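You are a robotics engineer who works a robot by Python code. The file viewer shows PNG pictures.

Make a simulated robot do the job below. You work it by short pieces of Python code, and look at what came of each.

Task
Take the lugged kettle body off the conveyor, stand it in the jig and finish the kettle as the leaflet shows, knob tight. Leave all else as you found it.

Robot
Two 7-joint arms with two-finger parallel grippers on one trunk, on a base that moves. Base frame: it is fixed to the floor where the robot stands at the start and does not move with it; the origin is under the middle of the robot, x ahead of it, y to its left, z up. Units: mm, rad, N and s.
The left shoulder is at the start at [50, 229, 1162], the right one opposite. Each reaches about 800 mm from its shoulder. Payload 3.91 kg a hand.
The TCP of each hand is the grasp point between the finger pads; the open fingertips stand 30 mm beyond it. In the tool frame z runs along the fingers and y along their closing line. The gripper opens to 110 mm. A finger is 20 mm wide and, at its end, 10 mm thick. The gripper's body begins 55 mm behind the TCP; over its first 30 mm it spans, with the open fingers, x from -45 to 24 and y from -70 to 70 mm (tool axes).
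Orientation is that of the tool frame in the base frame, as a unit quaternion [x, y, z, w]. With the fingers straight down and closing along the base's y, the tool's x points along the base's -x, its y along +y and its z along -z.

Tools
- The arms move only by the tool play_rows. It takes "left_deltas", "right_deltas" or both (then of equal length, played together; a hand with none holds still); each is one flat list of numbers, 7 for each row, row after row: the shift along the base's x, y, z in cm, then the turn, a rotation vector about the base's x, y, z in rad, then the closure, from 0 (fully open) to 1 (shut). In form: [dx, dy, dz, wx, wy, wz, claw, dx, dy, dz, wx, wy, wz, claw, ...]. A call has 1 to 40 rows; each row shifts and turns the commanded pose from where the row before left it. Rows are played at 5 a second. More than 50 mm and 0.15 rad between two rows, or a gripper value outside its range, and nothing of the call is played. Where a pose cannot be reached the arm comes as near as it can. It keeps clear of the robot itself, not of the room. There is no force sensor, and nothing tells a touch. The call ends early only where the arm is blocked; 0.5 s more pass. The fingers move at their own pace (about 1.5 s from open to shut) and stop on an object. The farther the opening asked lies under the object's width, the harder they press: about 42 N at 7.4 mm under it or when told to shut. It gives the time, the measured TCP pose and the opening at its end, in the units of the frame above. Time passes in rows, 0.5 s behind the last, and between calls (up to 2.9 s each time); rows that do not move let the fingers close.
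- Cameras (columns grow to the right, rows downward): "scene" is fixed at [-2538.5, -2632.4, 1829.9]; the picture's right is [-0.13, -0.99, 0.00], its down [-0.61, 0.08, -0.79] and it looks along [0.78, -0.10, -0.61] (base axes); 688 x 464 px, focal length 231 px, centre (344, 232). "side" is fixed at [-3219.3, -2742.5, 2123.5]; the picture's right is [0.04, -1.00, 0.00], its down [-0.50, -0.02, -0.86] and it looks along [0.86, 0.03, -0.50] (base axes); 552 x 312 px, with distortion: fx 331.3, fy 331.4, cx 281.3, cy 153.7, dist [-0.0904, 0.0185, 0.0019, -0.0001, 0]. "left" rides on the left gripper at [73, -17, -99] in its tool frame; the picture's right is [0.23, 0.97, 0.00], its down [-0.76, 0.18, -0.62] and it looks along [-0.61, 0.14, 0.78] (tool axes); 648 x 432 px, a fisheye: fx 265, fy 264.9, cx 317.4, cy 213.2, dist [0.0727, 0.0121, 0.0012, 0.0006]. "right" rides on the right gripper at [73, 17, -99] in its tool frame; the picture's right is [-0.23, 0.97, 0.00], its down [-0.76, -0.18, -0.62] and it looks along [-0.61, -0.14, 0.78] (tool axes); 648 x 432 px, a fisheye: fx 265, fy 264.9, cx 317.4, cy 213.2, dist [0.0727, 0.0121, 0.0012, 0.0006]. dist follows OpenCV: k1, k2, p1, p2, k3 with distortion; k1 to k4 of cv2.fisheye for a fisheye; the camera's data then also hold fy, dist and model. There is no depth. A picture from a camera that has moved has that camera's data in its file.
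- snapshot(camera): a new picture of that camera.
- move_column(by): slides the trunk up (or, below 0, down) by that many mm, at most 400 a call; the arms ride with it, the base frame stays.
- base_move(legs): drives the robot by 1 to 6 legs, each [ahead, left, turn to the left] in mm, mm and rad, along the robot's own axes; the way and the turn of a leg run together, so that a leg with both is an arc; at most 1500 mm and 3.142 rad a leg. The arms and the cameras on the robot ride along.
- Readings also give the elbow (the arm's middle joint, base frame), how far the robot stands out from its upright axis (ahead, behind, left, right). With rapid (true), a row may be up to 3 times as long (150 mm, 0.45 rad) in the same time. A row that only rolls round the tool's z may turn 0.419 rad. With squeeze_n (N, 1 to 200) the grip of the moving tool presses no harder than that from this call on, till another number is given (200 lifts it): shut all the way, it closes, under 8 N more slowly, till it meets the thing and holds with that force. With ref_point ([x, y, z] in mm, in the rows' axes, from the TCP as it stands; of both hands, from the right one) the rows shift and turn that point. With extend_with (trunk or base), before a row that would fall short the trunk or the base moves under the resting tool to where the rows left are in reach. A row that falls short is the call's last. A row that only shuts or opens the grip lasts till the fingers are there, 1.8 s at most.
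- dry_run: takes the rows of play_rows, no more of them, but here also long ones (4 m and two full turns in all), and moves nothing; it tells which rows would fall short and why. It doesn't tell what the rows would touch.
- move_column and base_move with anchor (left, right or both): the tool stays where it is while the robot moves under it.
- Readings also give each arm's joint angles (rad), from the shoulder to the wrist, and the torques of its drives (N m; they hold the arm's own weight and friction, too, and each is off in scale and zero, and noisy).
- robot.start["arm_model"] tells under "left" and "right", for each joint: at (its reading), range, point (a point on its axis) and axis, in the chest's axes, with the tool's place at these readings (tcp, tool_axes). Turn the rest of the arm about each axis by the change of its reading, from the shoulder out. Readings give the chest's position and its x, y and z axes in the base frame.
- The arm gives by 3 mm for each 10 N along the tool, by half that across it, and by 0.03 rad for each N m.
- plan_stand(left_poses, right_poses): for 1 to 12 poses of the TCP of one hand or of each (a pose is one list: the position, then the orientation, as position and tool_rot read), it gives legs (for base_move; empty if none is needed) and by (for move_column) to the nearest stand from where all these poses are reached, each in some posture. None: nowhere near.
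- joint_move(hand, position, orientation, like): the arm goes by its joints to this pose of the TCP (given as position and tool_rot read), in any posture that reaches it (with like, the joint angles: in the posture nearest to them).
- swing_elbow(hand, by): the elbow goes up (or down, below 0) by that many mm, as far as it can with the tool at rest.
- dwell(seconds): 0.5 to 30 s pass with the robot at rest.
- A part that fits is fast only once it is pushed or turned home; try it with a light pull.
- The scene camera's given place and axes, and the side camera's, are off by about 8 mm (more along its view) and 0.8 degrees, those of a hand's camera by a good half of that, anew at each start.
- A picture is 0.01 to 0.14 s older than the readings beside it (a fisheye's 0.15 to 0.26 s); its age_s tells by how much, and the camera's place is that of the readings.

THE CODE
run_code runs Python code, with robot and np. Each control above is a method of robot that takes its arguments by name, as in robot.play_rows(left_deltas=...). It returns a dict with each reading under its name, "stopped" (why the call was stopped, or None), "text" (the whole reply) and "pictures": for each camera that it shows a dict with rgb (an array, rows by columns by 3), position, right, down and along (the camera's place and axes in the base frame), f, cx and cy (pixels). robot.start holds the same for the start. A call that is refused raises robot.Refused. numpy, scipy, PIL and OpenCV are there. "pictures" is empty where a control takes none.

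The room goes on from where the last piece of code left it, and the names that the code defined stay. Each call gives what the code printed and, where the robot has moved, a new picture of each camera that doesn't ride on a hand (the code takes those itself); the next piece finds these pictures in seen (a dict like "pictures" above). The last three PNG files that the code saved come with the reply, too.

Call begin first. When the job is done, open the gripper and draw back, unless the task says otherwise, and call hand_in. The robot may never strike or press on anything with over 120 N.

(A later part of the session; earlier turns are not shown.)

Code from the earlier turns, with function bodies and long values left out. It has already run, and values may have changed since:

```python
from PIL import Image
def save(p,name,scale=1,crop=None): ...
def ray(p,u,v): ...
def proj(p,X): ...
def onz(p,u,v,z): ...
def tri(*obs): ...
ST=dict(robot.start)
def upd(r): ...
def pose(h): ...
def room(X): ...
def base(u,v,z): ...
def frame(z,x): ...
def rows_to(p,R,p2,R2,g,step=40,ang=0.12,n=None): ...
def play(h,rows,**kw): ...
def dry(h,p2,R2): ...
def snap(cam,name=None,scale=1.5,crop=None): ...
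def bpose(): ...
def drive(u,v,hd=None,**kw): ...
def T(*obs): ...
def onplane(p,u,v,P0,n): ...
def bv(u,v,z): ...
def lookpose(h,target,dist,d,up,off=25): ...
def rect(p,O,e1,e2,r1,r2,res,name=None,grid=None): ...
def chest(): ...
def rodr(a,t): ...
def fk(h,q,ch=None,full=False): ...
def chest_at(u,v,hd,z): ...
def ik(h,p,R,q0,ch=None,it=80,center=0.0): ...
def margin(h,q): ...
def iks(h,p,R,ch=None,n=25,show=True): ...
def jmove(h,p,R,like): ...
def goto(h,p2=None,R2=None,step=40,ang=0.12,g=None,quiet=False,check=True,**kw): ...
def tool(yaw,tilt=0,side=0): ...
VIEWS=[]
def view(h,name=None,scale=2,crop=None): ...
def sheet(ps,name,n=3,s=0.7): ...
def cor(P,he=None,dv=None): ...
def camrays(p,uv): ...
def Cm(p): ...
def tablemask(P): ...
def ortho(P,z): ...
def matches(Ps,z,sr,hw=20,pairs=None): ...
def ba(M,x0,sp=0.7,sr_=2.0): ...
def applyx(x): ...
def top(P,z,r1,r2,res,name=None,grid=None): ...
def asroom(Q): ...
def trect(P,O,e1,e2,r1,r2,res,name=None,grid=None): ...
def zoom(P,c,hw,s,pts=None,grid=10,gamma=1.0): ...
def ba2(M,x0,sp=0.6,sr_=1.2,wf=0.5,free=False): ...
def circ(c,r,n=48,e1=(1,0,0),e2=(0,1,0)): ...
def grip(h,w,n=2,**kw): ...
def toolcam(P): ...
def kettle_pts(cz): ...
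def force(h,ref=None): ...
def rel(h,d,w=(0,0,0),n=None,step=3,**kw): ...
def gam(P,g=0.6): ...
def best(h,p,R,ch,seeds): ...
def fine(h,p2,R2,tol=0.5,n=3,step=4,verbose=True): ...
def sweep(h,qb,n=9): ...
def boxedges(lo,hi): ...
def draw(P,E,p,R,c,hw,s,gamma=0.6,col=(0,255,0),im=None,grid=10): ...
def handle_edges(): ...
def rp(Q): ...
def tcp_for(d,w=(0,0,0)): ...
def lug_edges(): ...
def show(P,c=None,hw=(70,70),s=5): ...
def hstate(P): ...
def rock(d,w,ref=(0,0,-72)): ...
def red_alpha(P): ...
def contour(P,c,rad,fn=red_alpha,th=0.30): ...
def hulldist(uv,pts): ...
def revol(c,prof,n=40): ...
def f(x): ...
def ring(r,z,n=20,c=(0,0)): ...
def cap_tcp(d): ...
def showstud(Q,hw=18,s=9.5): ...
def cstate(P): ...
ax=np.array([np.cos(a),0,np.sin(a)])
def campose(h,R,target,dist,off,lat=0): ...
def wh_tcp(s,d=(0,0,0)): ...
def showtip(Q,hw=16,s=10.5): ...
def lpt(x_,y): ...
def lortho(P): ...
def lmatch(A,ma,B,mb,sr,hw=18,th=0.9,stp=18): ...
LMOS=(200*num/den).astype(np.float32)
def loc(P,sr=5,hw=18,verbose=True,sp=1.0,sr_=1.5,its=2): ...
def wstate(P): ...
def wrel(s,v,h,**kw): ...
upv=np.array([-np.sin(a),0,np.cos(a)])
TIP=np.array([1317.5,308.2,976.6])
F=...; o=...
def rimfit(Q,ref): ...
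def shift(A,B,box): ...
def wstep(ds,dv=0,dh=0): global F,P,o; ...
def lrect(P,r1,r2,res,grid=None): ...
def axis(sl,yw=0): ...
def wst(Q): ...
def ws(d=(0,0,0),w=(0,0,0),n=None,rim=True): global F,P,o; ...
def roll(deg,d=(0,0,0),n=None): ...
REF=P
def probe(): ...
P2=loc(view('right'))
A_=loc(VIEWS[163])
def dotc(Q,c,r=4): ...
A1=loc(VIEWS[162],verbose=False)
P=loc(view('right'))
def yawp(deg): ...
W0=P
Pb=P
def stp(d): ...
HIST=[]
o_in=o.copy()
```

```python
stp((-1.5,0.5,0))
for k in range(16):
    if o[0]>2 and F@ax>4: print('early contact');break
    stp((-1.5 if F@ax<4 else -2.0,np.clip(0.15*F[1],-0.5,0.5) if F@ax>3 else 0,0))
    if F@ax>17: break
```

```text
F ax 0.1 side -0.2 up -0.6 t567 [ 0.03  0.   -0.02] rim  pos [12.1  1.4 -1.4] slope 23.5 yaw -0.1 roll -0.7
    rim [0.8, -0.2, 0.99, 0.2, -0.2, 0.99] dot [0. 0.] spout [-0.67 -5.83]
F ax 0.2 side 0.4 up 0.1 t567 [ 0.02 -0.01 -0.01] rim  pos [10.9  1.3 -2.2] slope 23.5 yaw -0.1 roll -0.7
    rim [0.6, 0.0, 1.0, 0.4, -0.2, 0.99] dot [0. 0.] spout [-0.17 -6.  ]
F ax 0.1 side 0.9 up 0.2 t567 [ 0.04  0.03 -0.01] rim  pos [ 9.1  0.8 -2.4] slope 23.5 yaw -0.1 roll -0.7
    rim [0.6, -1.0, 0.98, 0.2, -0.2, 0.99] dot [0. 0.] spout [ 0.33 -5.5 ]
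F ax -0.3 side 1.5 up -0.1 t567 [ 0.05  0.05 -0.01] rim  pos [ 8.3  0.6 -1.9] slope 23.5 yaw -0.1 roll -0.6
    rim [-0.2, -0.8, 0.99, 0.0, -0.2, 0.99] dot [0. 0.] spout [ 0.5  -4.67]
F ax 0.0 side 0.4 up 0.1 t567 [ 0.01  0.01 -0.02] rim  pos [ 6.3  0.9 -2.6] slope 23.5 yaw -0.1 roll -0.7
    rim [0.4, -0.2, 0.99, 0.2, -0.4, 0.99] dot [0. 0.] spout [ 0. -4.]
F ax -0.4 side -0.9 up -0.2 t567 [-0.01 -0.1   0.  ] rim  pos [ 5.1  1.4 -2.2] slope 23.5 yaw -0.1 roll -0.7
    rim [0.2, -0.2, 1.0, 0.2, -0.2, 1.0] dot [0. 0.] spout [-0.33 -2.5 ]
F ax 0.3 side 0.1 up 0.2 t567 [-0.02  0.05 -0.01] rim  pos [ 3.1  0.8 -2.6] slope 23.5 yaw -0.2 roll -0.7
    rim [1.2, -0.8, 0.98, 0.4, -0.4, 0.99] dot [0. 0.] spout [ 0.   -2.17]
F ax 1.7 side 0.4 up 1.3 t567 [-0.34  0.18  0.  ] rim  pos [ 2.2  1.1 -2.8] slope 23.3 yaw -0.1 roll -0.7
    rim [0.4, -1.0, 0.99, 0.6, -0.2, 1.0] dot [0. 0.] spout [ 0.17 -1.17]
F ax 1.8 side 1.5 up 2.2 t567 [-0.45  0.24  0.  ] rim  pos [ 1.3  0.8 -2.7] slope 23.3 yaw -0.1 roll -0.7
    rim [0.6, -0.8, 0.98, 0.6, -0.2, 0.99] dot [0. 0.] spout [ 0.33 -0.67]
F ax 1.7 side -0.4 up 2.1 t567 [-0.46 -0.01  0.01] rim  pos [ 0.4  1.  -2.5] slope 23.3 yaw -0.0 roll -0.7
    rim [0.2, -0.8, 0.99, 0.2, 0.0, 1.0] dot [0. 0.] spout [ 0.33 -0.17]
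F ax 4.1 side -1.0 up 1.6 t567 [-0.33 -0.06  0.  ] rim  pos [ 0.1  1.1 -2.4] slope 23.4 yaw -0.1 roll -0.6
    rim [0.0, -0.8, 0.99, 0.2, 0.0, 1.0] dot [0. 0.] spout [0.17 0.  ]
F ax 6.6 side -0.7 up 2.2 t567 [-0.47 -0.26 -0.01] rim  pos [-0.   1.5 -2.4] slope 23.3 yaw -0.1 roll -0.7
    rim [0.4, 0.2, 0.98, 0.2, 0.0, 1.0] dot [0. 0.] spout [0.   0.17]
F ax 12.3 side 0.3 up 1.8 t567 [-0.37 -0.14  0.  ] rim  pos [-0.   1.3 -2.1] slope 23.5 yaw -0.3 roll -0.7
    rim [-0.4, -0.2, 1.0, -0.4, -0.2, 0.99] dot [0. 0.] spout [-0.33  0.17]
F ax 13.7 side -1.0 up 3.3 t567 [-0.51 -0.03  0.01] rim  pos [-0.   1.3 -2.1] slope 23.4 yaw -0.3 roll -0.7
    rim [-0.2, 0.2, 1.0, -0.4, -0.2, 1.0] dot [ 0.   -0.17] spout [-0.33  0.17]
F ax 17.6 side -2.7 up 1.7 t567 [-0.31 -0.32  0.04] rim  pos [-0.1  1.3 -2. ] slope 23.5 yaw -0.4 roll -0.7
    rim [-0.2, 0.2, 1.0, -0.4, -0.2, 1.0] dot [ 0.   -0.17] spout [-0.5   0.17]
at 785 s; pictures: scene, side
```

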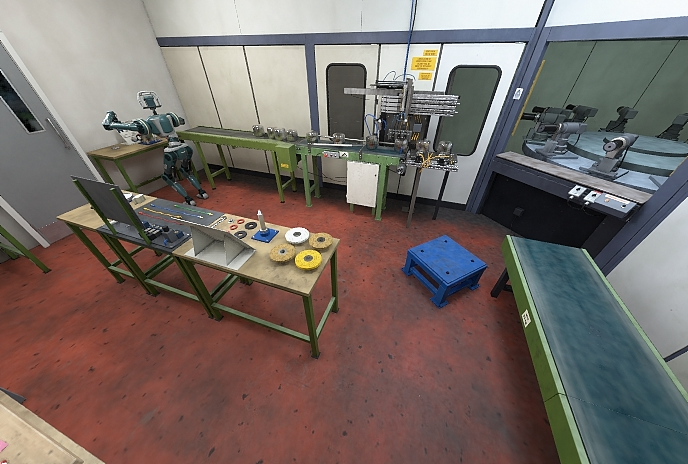

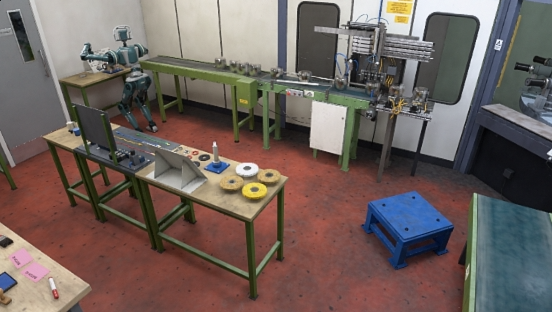

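```python
def ease(target=3.0):
    for k in range(8):
        f=F@ax
        if f<=target: break
        ws((float(np.clip((f-target+1)*0.45,0.8,5)),0,0),rim=False)
def wob(sg=1):
    global W0,Pb
    Pb=P;W0=P;c=dotc(P,dotc(P,(321,203),9),4);box=(int(c[0])-6,int(c[1])-5,int(c[0])+7,int(c[1])+6);n=0;f0=F[1];y0=None;t6=force('right')[5]
    for k in range(3):
        ws((0,0,0),upv*np.radians(1.5*sg),n=2,rim=False);n+=1;ds=shift(Pb,P,box)[0];print('    WOB rim',rimfit(P,W0),'dot',ds,'dt6 %.2f'%(force('right')[5]-t6))
        if abs(ds[0])>0.3: break
    ws((0,0,0),-upv*np.radians(1.5*n*sg),n=3,rim=False)
ease();wob()
```

```text
F ax 9.2 side 0.4 up 3.1 t567 [-0.46  0.24  0.02] rim  pos [-0.   1.3 -2.1] slope 23.5 yaw -0.4 roll -0.7
F ax 5.2 side 2.9 up 0.6 t567 [-0.09  0.35 -0.01] rim  pos [ 0.2  1.  -2. ] slope 23.6 yaw -0.4 roll -0.6
F ax 2.2 side 0.2 up 2.5 t567 [-0.34  0.19 -0.02] rim  pos [ 0.7  0.9 -1.9] slope 23.5 yaw -0.3 roll -0.6
F ax 2.8 side 0.7 up 2.6 t567 [-0.44  0.43 -0.04] rim  pos [ 1.4  1.7 -1.9] slope 23.4 yaw 1.0 roll -0.4
    WOB rim [0.2, 0.4, 0.98, 0.4, 0.8, 1.0] dot [-0.33  0.  ] dt6 0.24
F ax 3.6 side 0.3 up 2.1 t567 [-0.26  0.06 -0.02] rim  pos [ 1.   0.5 -1.7] slope 23.5 yaw 0.2 roll -0.4
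at 792 s; pictures: scene, side
```

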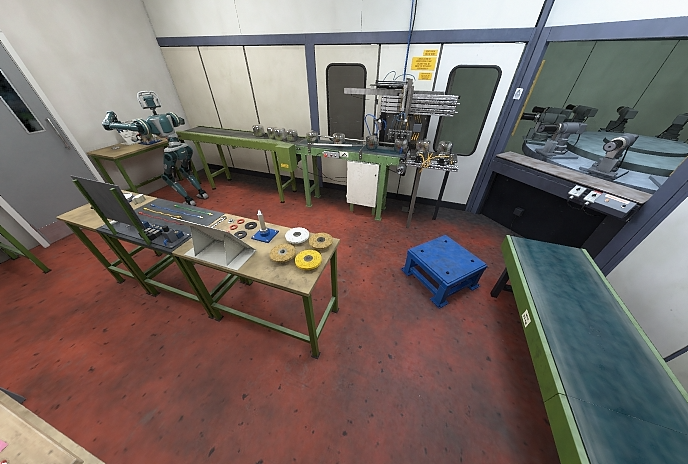

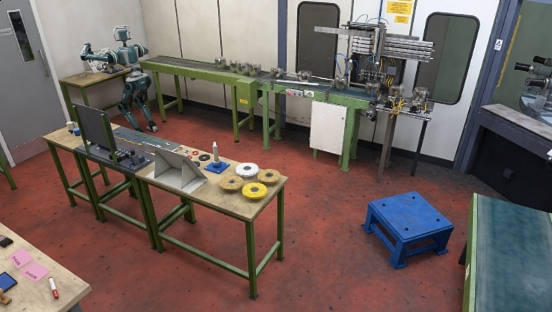

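```python
wob(-1)
print(F, F@ax, F@upv)
```

```text
F ax 5.9 side 0.5 up 4.3 t567 [-0.72 -0.12  0.  ] rim  pos [ 1.1  0.3 -1.8] slope 23.1 yaw -0.8 roll -0.7
    WOB rim [0.0, -1.2, 0.98, 0.2, -0.4, 0.99] dot [0.17 0.  ] dt6 -0.18
F ax 4.0 side -1.9 up 3.6 t567 [-0.68 -0.64  0.08] rim  pos [ 0.8 -0.9 -1.8] slope 23.2 yaw -2.3 roll -0.6
    WOB rim [0.2, -0.2, 0.99, 0.2, -1.2, 0.99] dot [0.5  0.17] dt6 -0.70
F ax 4.4 side -0.9 up 2.8 t567 [-0.47  0.14  0.  ] rim  pos [ 0.8  0.9 -2. ] slope 23.4 yaw -0.5 roll -0.8
[ 3.  -0.9  4.2] 4.354899256047193 2.770352408932771
at 795 s; pictures: scene, side
```

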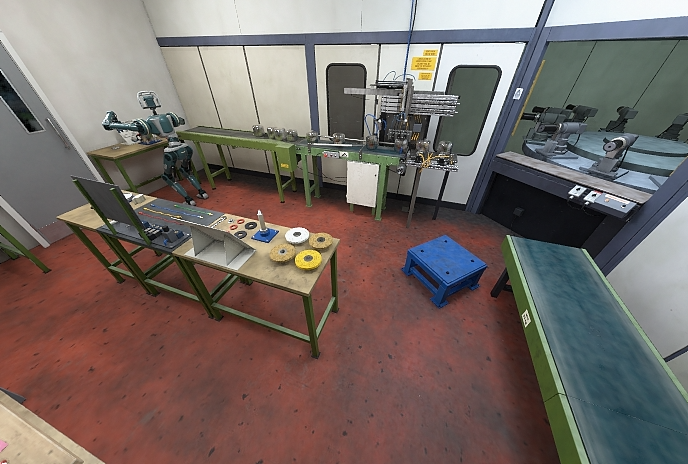

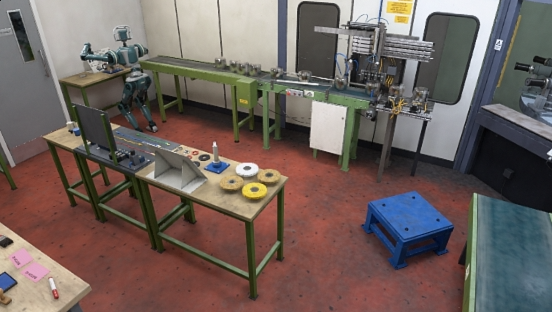

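```python
W0=P;Pb=P
for k in range(8):
    stp((-1.8,np.clip(0.15*F[1],-0.5,0.5),0.15 if F@upv>2.5 else 0))
    if F@ax>21: break
upd(robot.dwell(seconds=1.0))
ease(2.0)
```

```text
F ax 8.1 side 3.1 up 3.3 t567 [-0.45  0.4  -0.01] rim  pos [ 0.8  0.4 -2.1] slope 23.4 yaw -0.6 roll -0.8
    rim [0.0, -0.6, 0.99, 0.0, -0.2, 1.0] dot [0. 0.] spout [0.17 0.  ]
F ax 10.2 side 2.0 up 2.2 t567 [-0.35  0.19 -0.01] rim  pos [ 0.8  0.4 -2. ] slope 23.4 yaw -0.6 roll -0.8
    rim [0.0, -0.4, 0.99, 0.0, -0.2, 0.99] dot [-0.17  0.  ] spout [0.17 0.  ]
F ax 12.8 side -3.8 up 3.2 t567 [-0.6  -0.58 -0.02] rim  pos [ 0.8  0.7 -2. ] slope 23.4 yaw -0.4 roll -0.8
    rim [0.0, -0.6, 0.99, 0.0, 0.0, 0.99] dot [-0.17  0.  ] spout [0.17 0.  ]
F ax 16.3 side -1.5 up 1.7 t567 [-0.39 -0.49 -0.02] rim  pos [ 0.8  0.7 -2. ] slope 23.4 yaw -0.4 roll -0.8
    rim [0.0, -0.4, 1.0, -0.2, 0.0, 0.99] dot [-0.17  0.  ] spout [0.17 0.  ]
F ax 19.8 side -0.2 up 2.3 t567 [-0.4  -0.24  0.01] rim  pos [ 0.7  0.7 -1.9] slope 23.4 yaw -0.6 roll -0.8
    rim [0.0, 0.8, 0.97, -0.2, 0.0, 0.99] dot [0. 0.] spout [0.   0.17]
F ax 21.7 side -2.0 up 1.3 t567 [-0.34 -0.6   0.02] rim  pos [ 0.5  0.6 -1.4] slope 23.4 yaw -0.7 roll -0.8
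    rim [-0.4, -0.2, 0.97, -0.8, 0.0, 0.99] dot [0. 0.] spout [-0.17  0.17]
F ax 13.9 side -1.6 up 2.3 t567 [-0.37 -0.12  0.02] rim  pos [ 0.6  0.7 -1.7] slope 23.3 yaw -0.6 roll -0.8
F ax 4.3 side 3.0 up 0.6 t567 [-0.04  0.33 -0.01] rim  pos [ 0.7  0.6 -2.2] slope 23.4 yaw -0.6 roll -0.8
F ax 3.5 side -1.7 up 1.3 t567 [-0.21 -0.12  0.01] rim  pos [ 0.7  0.8 -2.2] slope 23.4 yaw -0.4 roll -0.8
F ax 1.6 side 2.2 up 1.8 t567 [-0.3   0.2  -0.01] rim  pos [ 0.7  0.7 -2.2] slope 23.4 yaw -0.5 roll -0.8
at 808 s; pictures: scene, side
```

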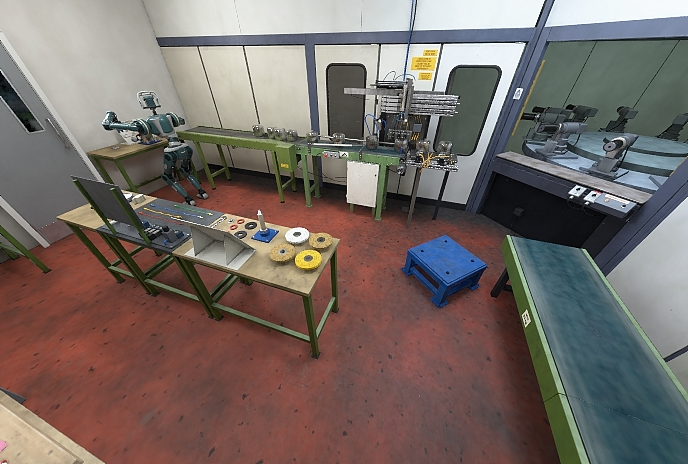

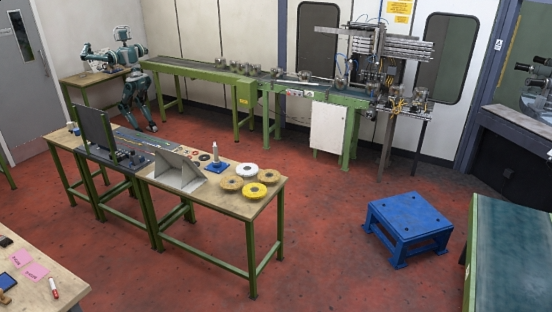

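```python
P_g=P
grip('right',45,3)
P_o=loc(view('right'),verbose=False)
print(rimfit(P_o,P_g), shift(P_g,P_o,(315,198,327,209)))
wrel(62,0,0,step=10)
goto('right',*VIEWS[162]['tcp'])
P1=loc(view('right'))
goto('right',*VIEWS[163]['tcp'],step=15,ang=0.08)
P3=loc(view('right'))
d1=dotc(P1,dotc(P1,proj(P1,bv(1335.7,309,982.7))[0],6));d2=dotc(P3,dotc(P3,proj(P3,bv(1335.7,309,982.7))[0],4))
print('now',T((P1,*d1),(P3,*d2)),rimfit(P1,A1))
sheet([zoom(Q,proj(Q,bv(*TIP))[0],(45,40),7,gamma=0.7) for Q in (A_,P2,P3)],'a',3,1)
```

```text
right width 45.1
[-0.2, 0.4, 0.98, -0.6, 0.2, 0.99] (array([-1.33,  1.67]), 0.98)
right room [1398.807  308.729 1008.5  ] err [-1.026  0.497  0.2  ] rot err 0.006 w 45.1 q [ 1.17  0.96 -1.04  1.12 -0.69  1.52 -1.47]
loc n 11 91 res 0.08 dv [-0.745  0.669 -0.051  0.392  0.98   0.791] sd [0.278 0.252 0.306] TCP [1397.581  308.636 1008.952]
right room [1368.951  254.709  981.   ] err [ 0.221 -0.672  0.4  ] rot err 0.006 w 45.1 q [ 0.6   1.44 -0.86  2.04 -0.69  0.25 -2.17]
loc n 8 113 res 0.15 dv [ 0.231  0.027 -0.284 -0.991  0.432  0.066] sd [0.282 0.259 0.41 ] TCP [1368.086  255.252  982.826]
now (array([1335.261,  309.132,  982.838]), [0.0, 0.0]) [0.4, 0.6, 1.0, -0.2, 0.0, 0.99]
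at 816 s; pictures: scene, side, a.png
```

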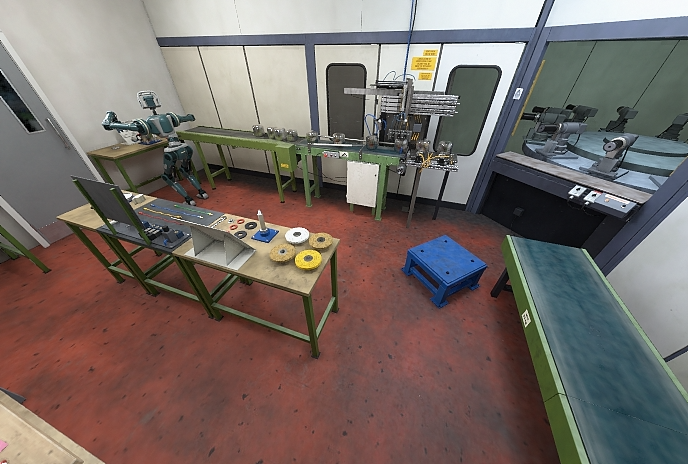

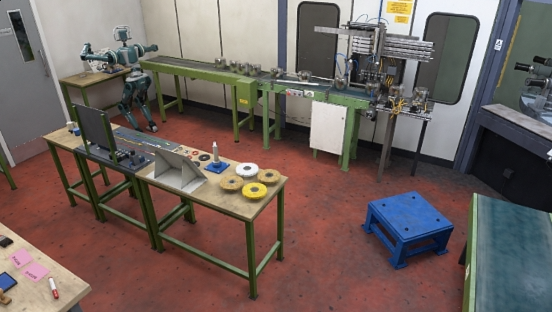

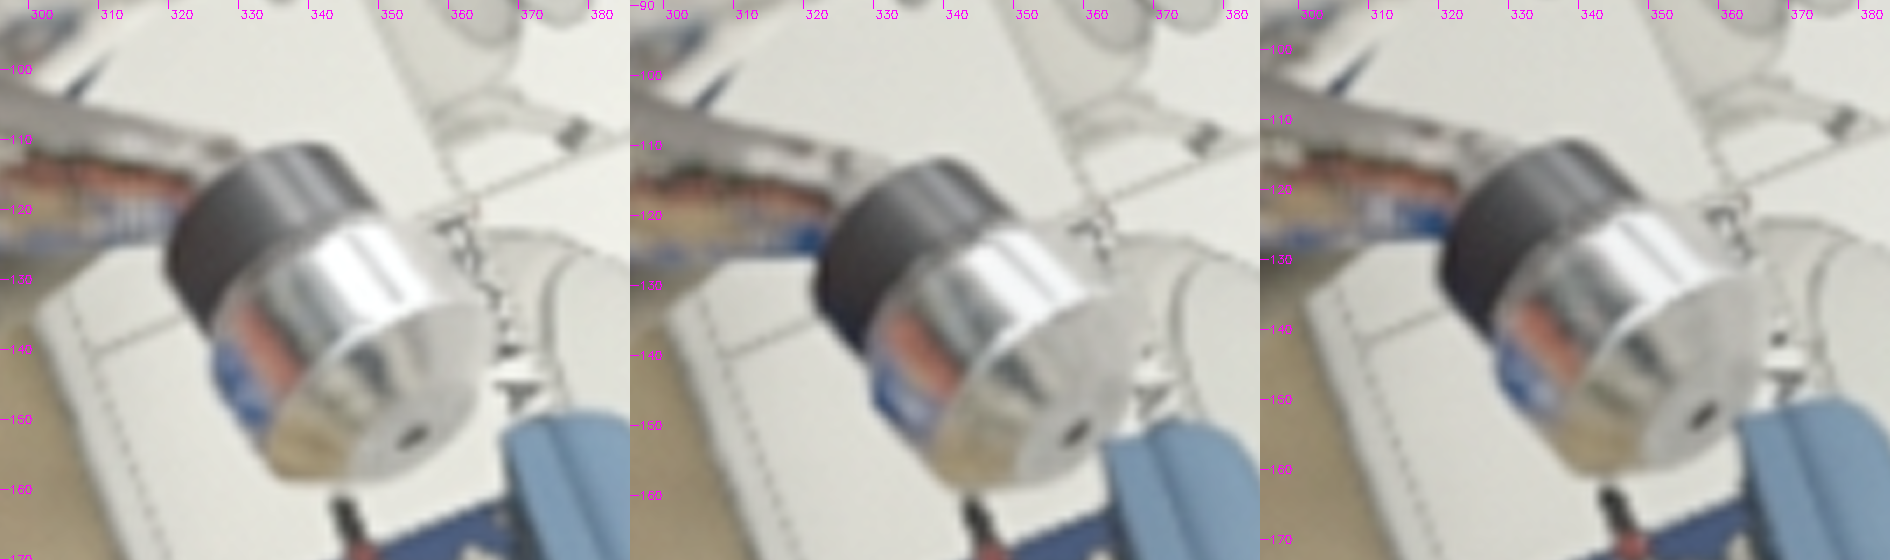

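```python
for i,Q in enumerate(VIEWS[:93]):
    if i<40: continue
    p_,R_=Q['tcp']
    print(i,Q['hand'],np.round(room(p_)),'z',np.round(room(R_.apply([0,0,1])),2),'x',np.round(room(R_.apply([1,0,0])),2),'w',Q['w'])
```

```text
40 left [1015.  173.  976.] z [ 0.83  0.55 -0.03] x [0.02 0.02 1.  ] w 110.0
41 right [1127.  308. 1041.] z [ 0.  0. -1.] x [-1.   -0.01 -0.  ] w 110.1
42 right [1112.  329. 1035.] z [-0. -0. -1.] x [-0.64 -0.77  0.  ] w 110.1
43 right [1110.  301. 1034.] z [ 0.  0. -1.] x [-0.65  0.76  0.  ] w 110.1
44 left [686. 418. 879.] z [ 0.32  0.2  -0.93] x [0.78 0.5  0.38] w 110.0
45 left [730. 391. 894.] z [-0.22  0.79 -0.57] x [0.28 0.61 0.74] w 110.0
46 left [665. 400. 876.] z [ 0.71  0.48 -0.52] x [0.46 0.26 0.85] w 110.0
47 left [694. 472. 885.] z [ 0.  0. -1.] x [0.84 0.54 0.  ] w 36.3
48 left [692. 473. 880.] z [ 0.  0. -1.] x [0.84 0.54 0.  ] w 36.3
49 left [691. 474. 881.] z [-0.  0. -1.] x [0.84 0.54 0.  ] w 36.3
50 left [691. 475. 851.] z [ 0.01  0.   -1.  ] x [0.84 0.54 0.01] w 36.0
51 left [692. 475. 852.] z [ 0.01  0.   -1.  ] x [0.84 0.54 0.01] w 36.1
52 left [692. 475. 852.] z [ 0.01  0.   -1.  ] x [0.84 0.54 0.01] w 14.6
53 left [693. 475. 890.] z [ 0.01  0.   -1.  ] x [0.84 0.54 0.01] w 14.6
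54 left [1019.  290.  979.] z [0. 1. 0.] x [ 0. -0.  1.] w 14.6
55 left [1043.  290.  938.] z [-0.    1.    0.01] x [ 0.04 -0.01  1.  ] w 14.6
56 left [1041.  289.  940.] z [-0.    1.    0.01] x [ 0.05 -0.01  1.  ] w 14.6
57 left [1042.  290.  941.] z [0.   1.   0.01] x [ 0.05 -0.01  1.  ] w 14.6
58 left [1067.  289.  937.] z [-0.    1.    0.01] x [ 0.05 -0.01  1.  ] w 14.6
59 left [1069.  291.  933.] z [0. 1. 0.] x [ 0.05 -0.    1.  ] w 14.6
60 left [1068.  289.  933.] z [0.   1.   0.01] x [ 0.05 -0.01  1.  ] w 14.6
61 left [1066.  291.  932.] z [0.   1.   0.01] x [ 0.05 -0.01  1.  ] w 14.6
62 left [1069.  289.  930.] z [0.   1.   0.01] x [ 0.05 -0.01  1.  ] w 14.6
63 left [1067.  290.  929.] z [-0.    1.    0.01] x [ 0.05 -0.01  1.  ] w 14.6
64 left [1067.  290.  929.] z [-0.  1. -0.] x [0.05 0.   1.  ] w 14.6
65 left [1068.  291.  929.] z [-0.    1.   -0.01] x [0.04 0.01 1.  ] w 14.6
66 left [1068.  290.  928.] z [-0.01  1.   -0.  ] x [0.04 0.   1.  ] w 14.6
67 left [1066.  290.  918.] z [-0.    1.    0.01] x [ 0.03 -0.01  1.  ] w 14.6
68 left [1067.  290.  920.] z [-0.01  1.    0.  ] x [ 0.04 -0.    1.  ] w 14.6
69 left [1067.  290.  919.] z [-0.01  1.   -0.  ] x [0.05 0.   1.  ] w 14.6
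70 left [1067.  292.  921.] z [-0.01  1.   -0.01] x [0.06 0.01 1.  ] w 14.6
71 left [1067.  242.  918.] z [-0.01  1.    0.  ] x [ 0.05 -0.    1.  ] w 33.2
72 left [1067.  226.  918.] z [-0.  1. -0.] x [0.05 0.   1.  ] w 110.0
73 left [780. 612. 900.] z [-0.    0.25 -0.97] x [ 0.01 -0.97 -0.25] w 40.2
74 left [779. 618. 873.] z [-0.    0.25 -0.97] x [-0.   -0.97 -0.25] w 40.2
75 left [777. 623. 863.] z [ 0.    0.17 -0.98] x [-0.   -0.98 -0.17] w 29.8
76 left [778. 625. 857.] z [ 0.    0.17 -0.98] x [-0.   -0.98 -0.17] w 29.8
77 left [778. 625. 851.] z [ 0.    0.17 -0.98] x [-0.   -0.98 -0.17] w 29.8
78 left [776. 626. 851.] z [ 0.    0.17 -0.98] x [-0.   -0.98 -0.17] w 29.8
79 left [777. 626. 851.] z [ 0.    0.17 -0.99] x [ 0.   -0.99 -0.17] w 16.1
80 left [777. 619. 888.] z [ 0.    0.17 -0.99] x [ 0.01 -0.99 -0.17] w 16.1
81 left [1058.  310. 1030.] z [ 0.17 -0.01 -0.99] x [-0.99  0.01 -0.17] w 16.1
82 left [1099.  310. 1031.] z [ 0.17 -0.   -0.99] x [-0.99  0.   -0.17] w 16.1
83 left [1096.  311. 1006.] z [ 0.18 -0.   -0.98] x [-0.98  0.   -0.18] w 16.1
84 left [1097.  311.  998.] z [ 0.18 -0.   -0.98] x [-0.98  0.   -0.18] w 16.1
85 left [1096.  310.  995.] z [ 0.18 -0.   -0.98] x [-0.98  0.   -0.18] w 16.1
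86 left [1098.  311.  986.] z [ 0.18  0.   -0.98] x [-0.98 -0.   -0.18] w 16.1
87 left [1098.  311.  986.] z [ 0.18 -0.   -0.98] x [-0.98 -0.   -0.18] w 16.1
88 left [1097.  311.  986.] z [ 0.18 -0.   -0.98] x [-0.98 -0.   -0.18] w 16.1
89 left [1098.  311.  986.] z [ 0.18 -0.   -0.98] x [-0.98 -0.   -0.18] w 16.1
90 left [1098.  311.  986.] z [ 0.18 -0.   -0.98] x [-0.98 -0.   -0.18] w 16.1
91 left [1097.  312.  988.] z [ 0.18 -0.   -0.98] x [-0.98 -0.   -0.18] w 16.1
92 left [1089.  311. 1030.] z [ 0.17 -0.   -0.98] x [-0.98 -0.   -0.17] w 39.6
at 816 s; pictures: none, as the robot has not moved
```

```python
goto('right',*VIEWS[162]['tcp'],step=15,ang=0.08)
goto('right',bv(1440,290,1050),tool(180,30),step=20,ang=0.1)
goto('right',bv(1440,260,1080),tool(150,0),step=20,ang=0.12)
sheet([VIEWS[i] for i in (62,70,72,84,90,92)],'a',3,1)
print(type(LMOS),LMOS.shape)
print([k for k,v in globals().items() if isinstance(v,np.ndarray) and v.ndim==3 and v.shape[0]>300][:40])
import os;print(sorted(os.listdir('.'))[:200])
```

```text
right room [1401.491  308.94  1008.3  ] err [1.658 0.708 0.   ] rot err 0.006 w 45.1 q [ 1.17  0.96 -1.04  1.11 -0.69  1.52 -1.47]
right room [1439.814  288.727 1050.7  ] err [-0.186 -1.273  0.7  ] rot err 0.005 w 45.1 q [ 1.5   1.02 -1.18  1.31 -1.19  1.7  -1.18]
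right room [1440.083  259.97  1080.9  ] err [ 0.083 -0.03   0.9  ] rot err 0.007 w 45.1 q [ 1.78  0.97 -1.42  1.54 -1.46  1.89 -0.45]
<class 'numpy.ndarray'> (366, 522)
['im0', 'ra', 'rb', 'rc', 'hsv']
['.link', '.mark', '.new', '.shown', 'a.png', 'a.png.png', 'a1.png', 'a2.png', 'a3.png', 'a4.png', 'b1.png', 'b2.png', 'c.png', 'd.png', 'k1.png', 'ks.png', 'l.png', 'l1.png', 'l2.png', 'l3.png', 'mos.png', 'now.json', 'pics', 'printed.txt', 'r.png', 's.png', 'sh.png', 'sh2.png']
at 824 s; pictures: scene, side, a.png
```

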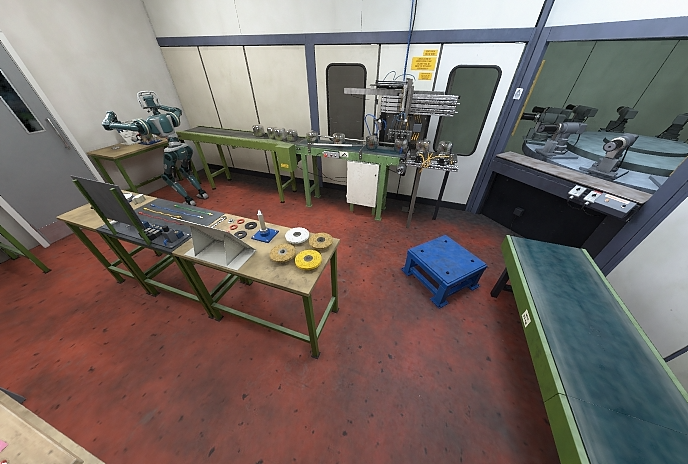

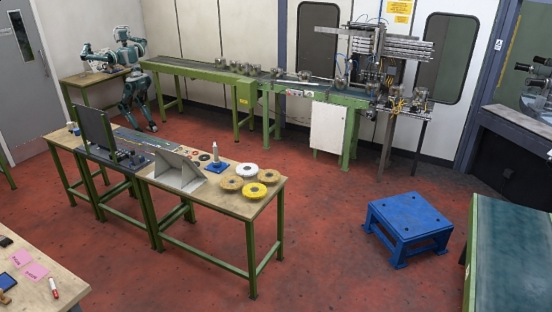

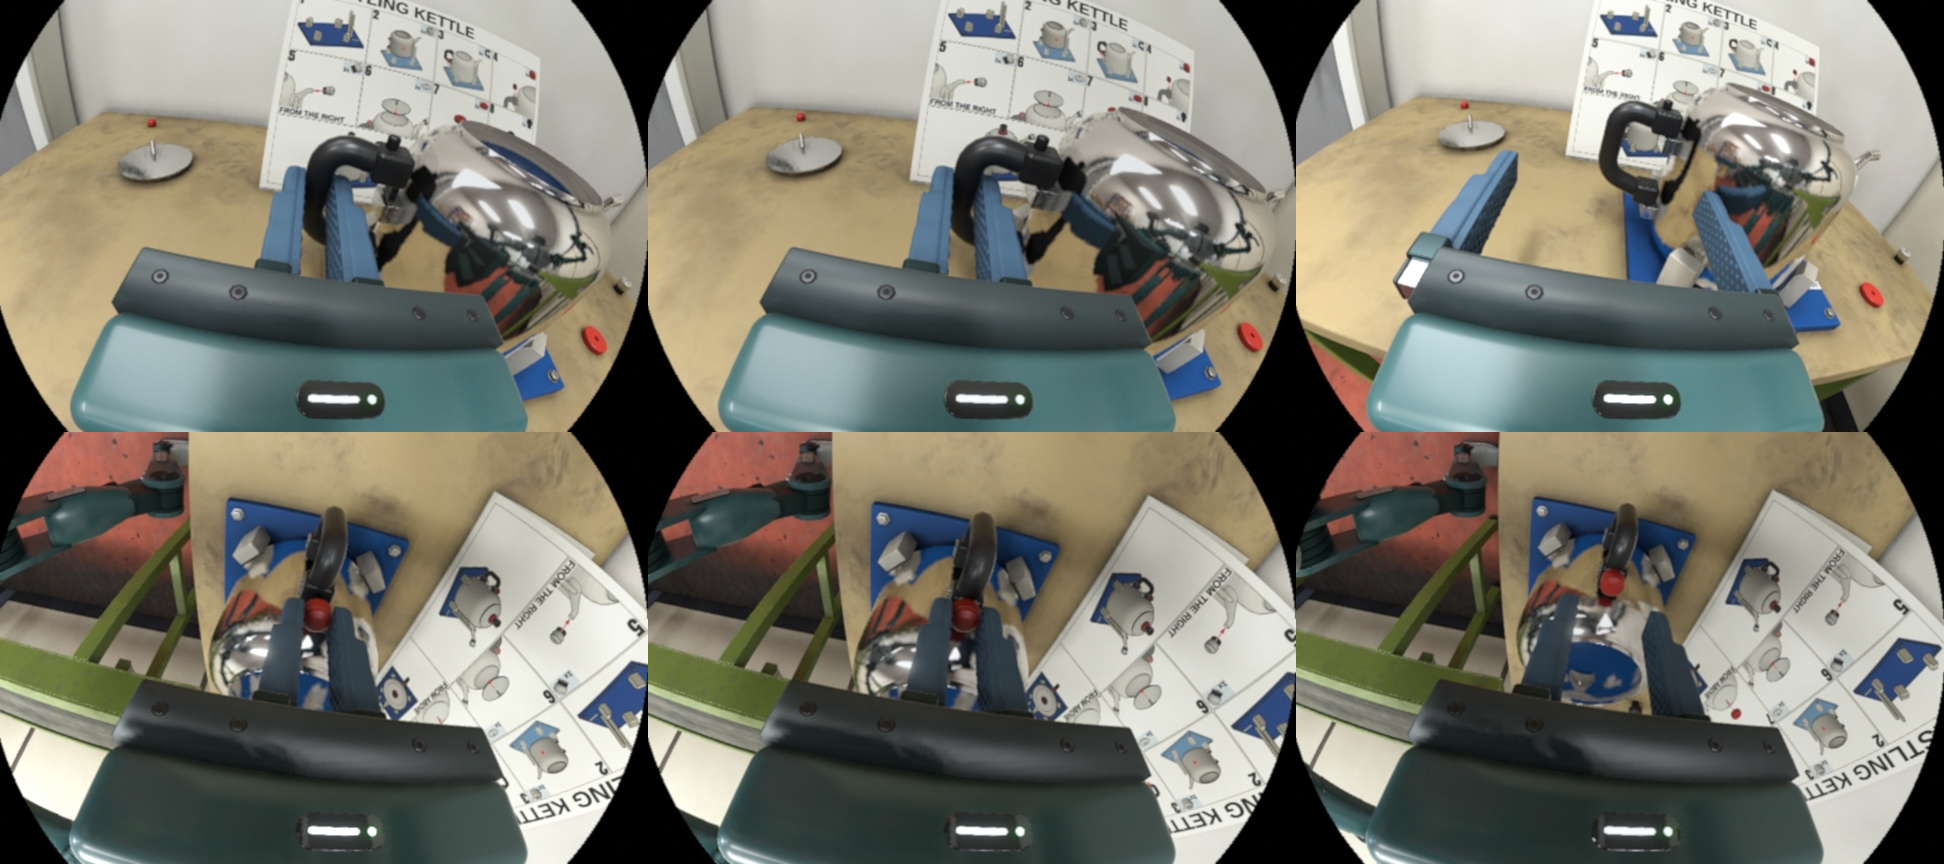

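```python
print(os.getcwd())
for n_ in ('l.png','l1.png','l2.png','l3.png'): print(n_,Image.open(n_).size)
for n_ in ('l1.png','l2.png','l3.png'): Image.open(n_).save('x_'+n_)
```

```text
/workdir/runs/start0
l.png (972, 648)
l1.png (1080, 900)
l2.png (990, 855)
l3.png (1100, 1000)
at 824 s; pictures: x_l1.png, x_l2.png, x_l3.png
```

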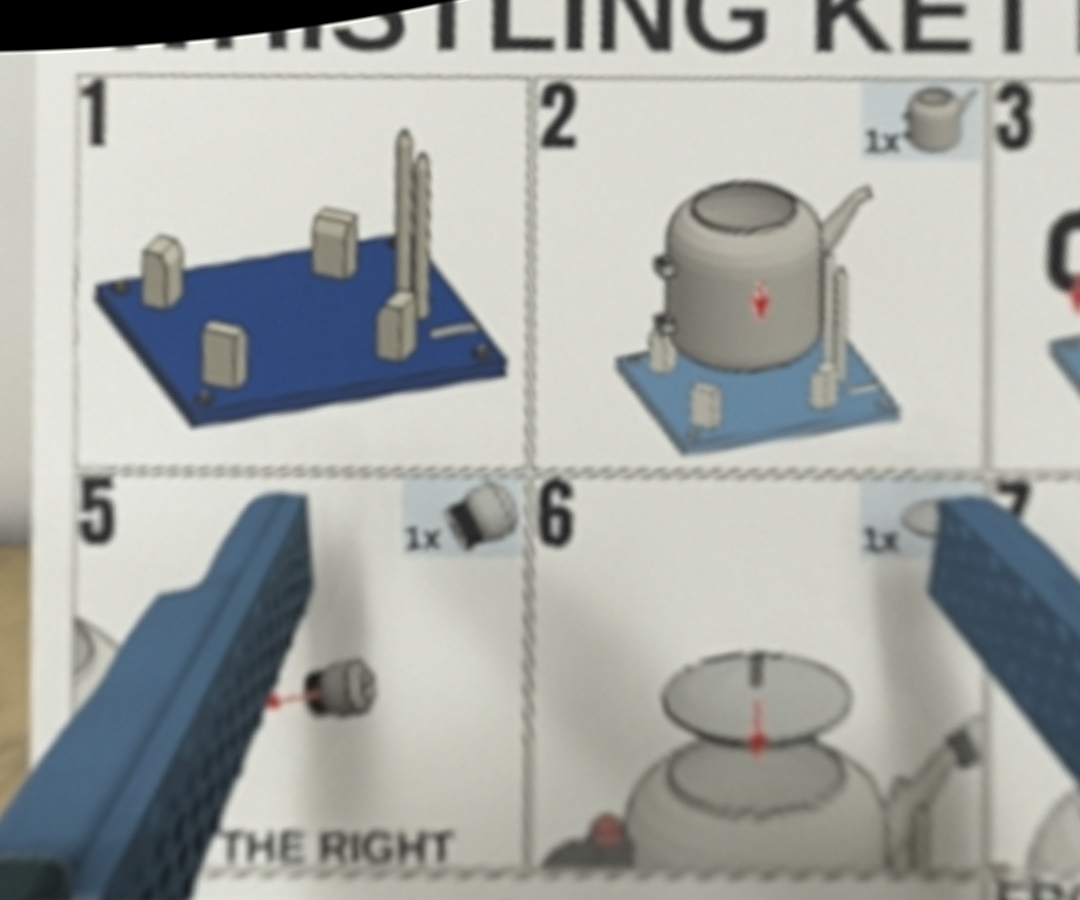

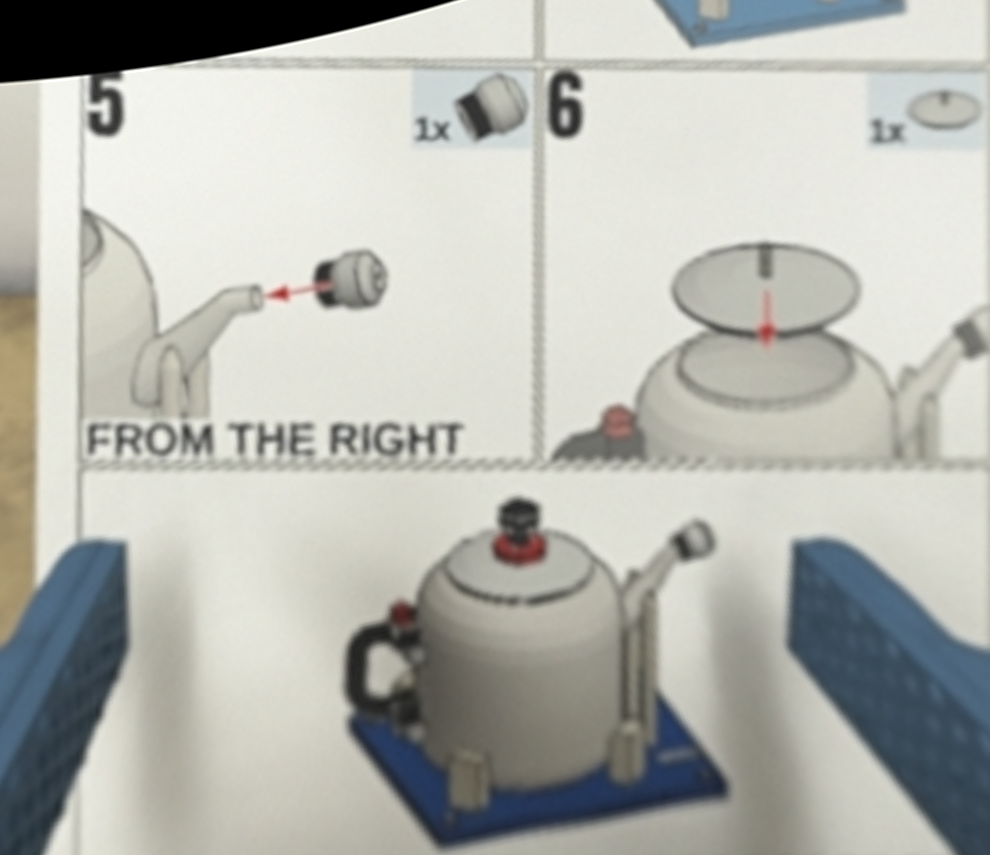

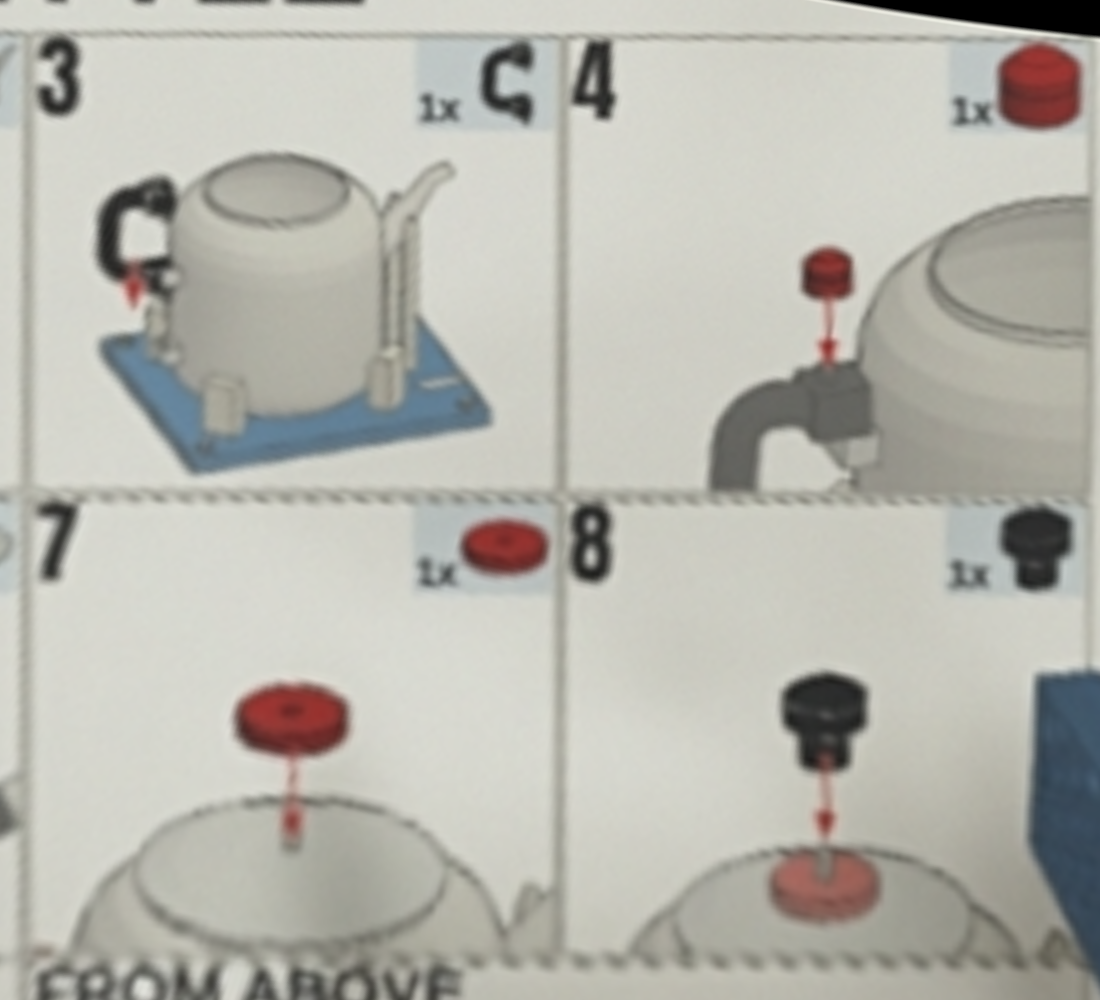

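```python
print(room(pose('left')[0]),ST['left_joint angles'],VIEWS[92]['q'],VIEWS[92]['base'],bpose(),VIEWS[92]['chest'][0] if isinstance(VIEWS[92]['chest'],tuple) else '',chest()[0])
p92,R92=VIEWS[92]['tcp']
goto('left',p92+bv(-20,0,30),R92,step=25)
goto('left',p92,R92,step=10)
PL=loc(view('left'));O92=loc(VIEWS[92]);O90=loc(VIEWS[90]);O88=loc(VIEWS[88])
sheet([zoom(O92,(317,150),(70,70),5,gamma=0.6),zoom(PL,(317,150),(70,70),5,gamma=0.6),zoom(O88,(317,170),(70,70),5,gamma=0.6)],'a',3,1)
```

```text
[ 899.712  279.911 1060.   ] [1.721, 0.703, -1.41, 1.531, -1.463, 1.827, 1.203] [ 1.656  0.257 -1.44   1.232 -1.443  1.599  2.566] (np.float64(1109.1852580535442), np.float64(-223.5973240374144), np.float64(1.5710215932745089)) (np.float64(1109.1852580535442), np.float64(-223.5973240374144), np.float64(1.5710215932745089)) [ 896.5 -690.2 1137.3] [ 897.1 -690.1 1131.3]
left room [1068.852  309.405 1059.7  ] err [-0.221 -1.516 -0.8  ] rot err 0.004 w 39.6 q [ 1.72  0.3  -1.42  1.23 -1.4   1.66  2.54]
left room [1089.705  312.126 1030.5  ] err [0.632 1.205 0.   ] rot err 0.007 w 39.6 q [ 1.67  0.25 -1.45  1.22 -1.44  1.6   2.56]
loc n 59 111 res 0.15 dv [-0.419 -0.737 -1.15  -0.588 -0.055 -0.597] sd [0.229 0.218 0.252] TCP [1089.538  312.547 1029.942]
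loc n 64 106 res 0.14 dv [-0.35   0.126 -0.622 -0.437  0.126  0.267] sd [0.229 0.217 0.251] TCP [1088.12   310.242 1030.106]
loc n 42 82 res 0.22 dv [-0.969  0.171  0.266  0.376  0.273 -0.842] sd [0.212 0.2   0.258] TCP [1096.569  310.124  985.549]
loc n 42 86 res 0.23 dv [-0.211 -0.886 -0.304 -0.76  -0.617 -0.211] sd [0.207 0.199 0.256] TCP [1096.049  310.333  985.301]
at 828 s; pictures: scene, side
```

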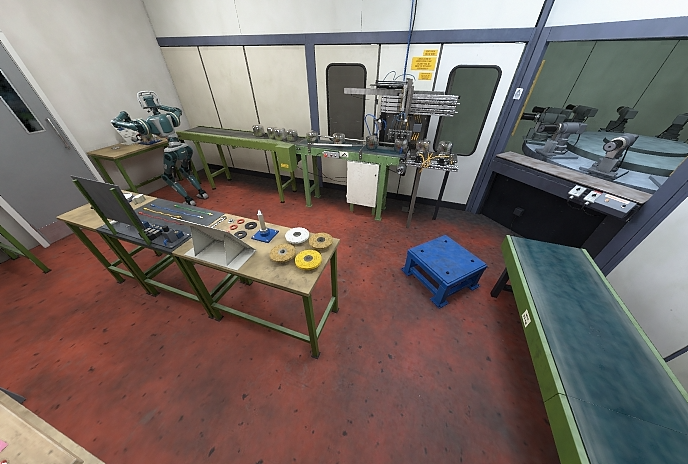

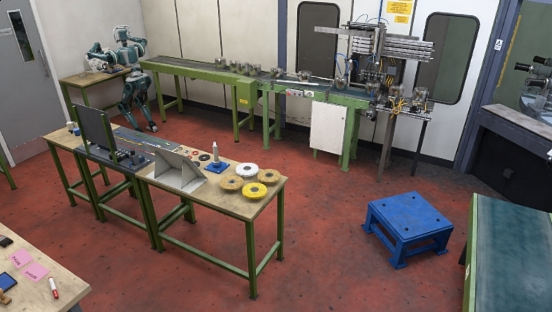

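```python
def redc(Q,box):
    x0,y0,x1,y1=box;s=Q['rgb'][y0:y1,x0:x1].astype(float);w=np.clip((s[...,0]-np.maximum(s[...,1],s[...,2])-30)/40,0,1);yy,xx=np.mgrid[y0:y1,x0:x1]
    return (w*xx).sum()/w.sum(),(w*yy).sum()/w.sum()
sheet([top(O92,960,(1040,1140),(270,350),7,grid=10),top(PL,960,(1040,1140),(270,350),7,grid=10)],'cap1',2,1)
sheet([zoom(O92,(317,150),(70,70),5,gamma=0.6),zoom(PL,(317,150),(70,70),5,gamma=0.6),zoom(O88,(317,170),(70,70),5,gamma=0.6)],'cap2',3,1)
```

```text
at 828 s; pictures: cap1.png
```

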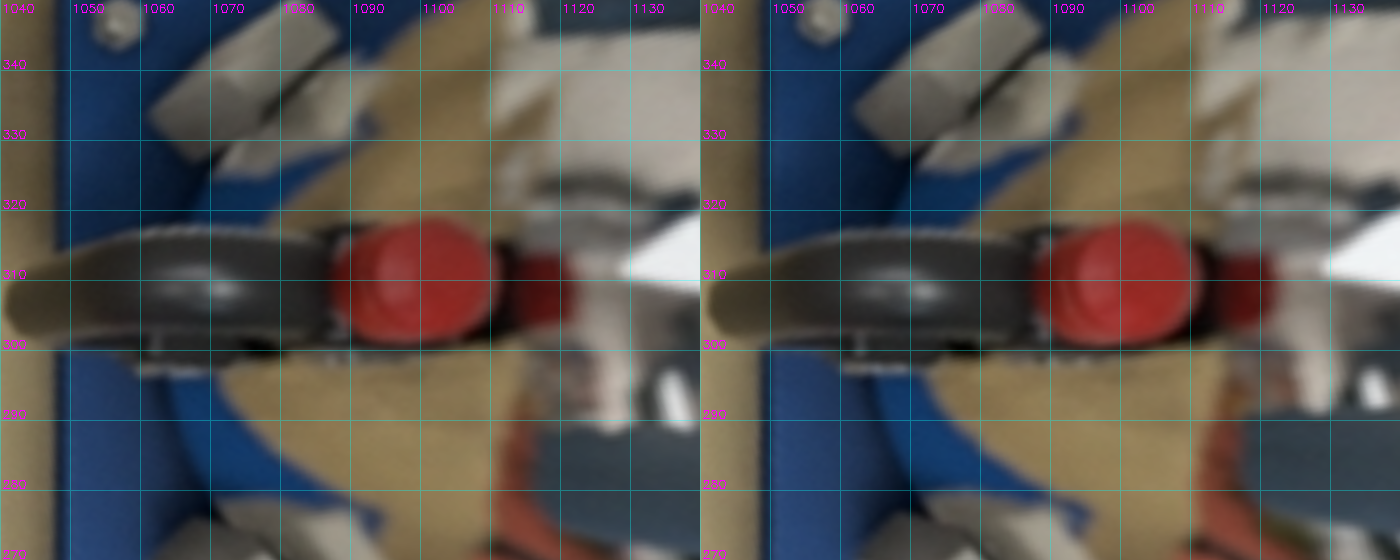

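```python
Rc=O88['true'][1]
goto('left',bv(1093.5,310,1003),Rc,step=6)
P=fine('left',bv(1096.3,310.0,986.0),Rc,n=3)
Pa=P;tL=force('left')
grip('left',0,2,squeeze_n=6);grip('left',0,2,squeeze_n=200)
P=loc(view('left'));print(force('left',tL))
sheet([zoom(Pa,(317,170),(60,70),6,gamma=0.6),zoom(P,(317,170),(60,70),6,gamma=0.6)],'cap1',2,1)
```

```text
left room [1094.169  310.317 1004.   ] err [0.669 0.317 1.   ] rot err 0.006 w 39.6 q [ 1.63  0.26 -1.46  1.24 -1.45  1.56  2.57]
  fine [1093.095  309.975 1003.535] d [  3.205   0.025 -17.535] w [ 4.649  2.499 -0.826] dv [-0.1  0.6 -0.4 -0.6 -0.8  1.5]
  fine [1095.674  309.756  986.373] d [ 0.626  0.244 -0.373] w [-1.178  0.918  4.156] dv [-1.5 -0.6 -0.3 -0.5  0.2  1. ]
  fine [1096.805  309.996  985.507] d [-0.505  0.004  0.493] w [-1.665  1.096  3.718] dv [-0.2  0.5 -0.6  0.6  0.5 -0.7]
  fine [1096.356  309.813  986.61 ] d [-0.056  0.187 -0.61 ] w [-1.443  0.595 -5.573] dv [-0.6 -0.  -0.4  0.   0.  -0.6]
left width 16.7
left width 15.7
loc n 43 85 res 0.21 dv [-0.551 -0.055 -0.365  0.1   -0.241 -0.864] sd [0.212 0.202 0.259] TCP [1096.421  309.68   986.589]
[ 0.5  0.  -0.3]
at 837 s; pictures: scene, side, cap1.png
```

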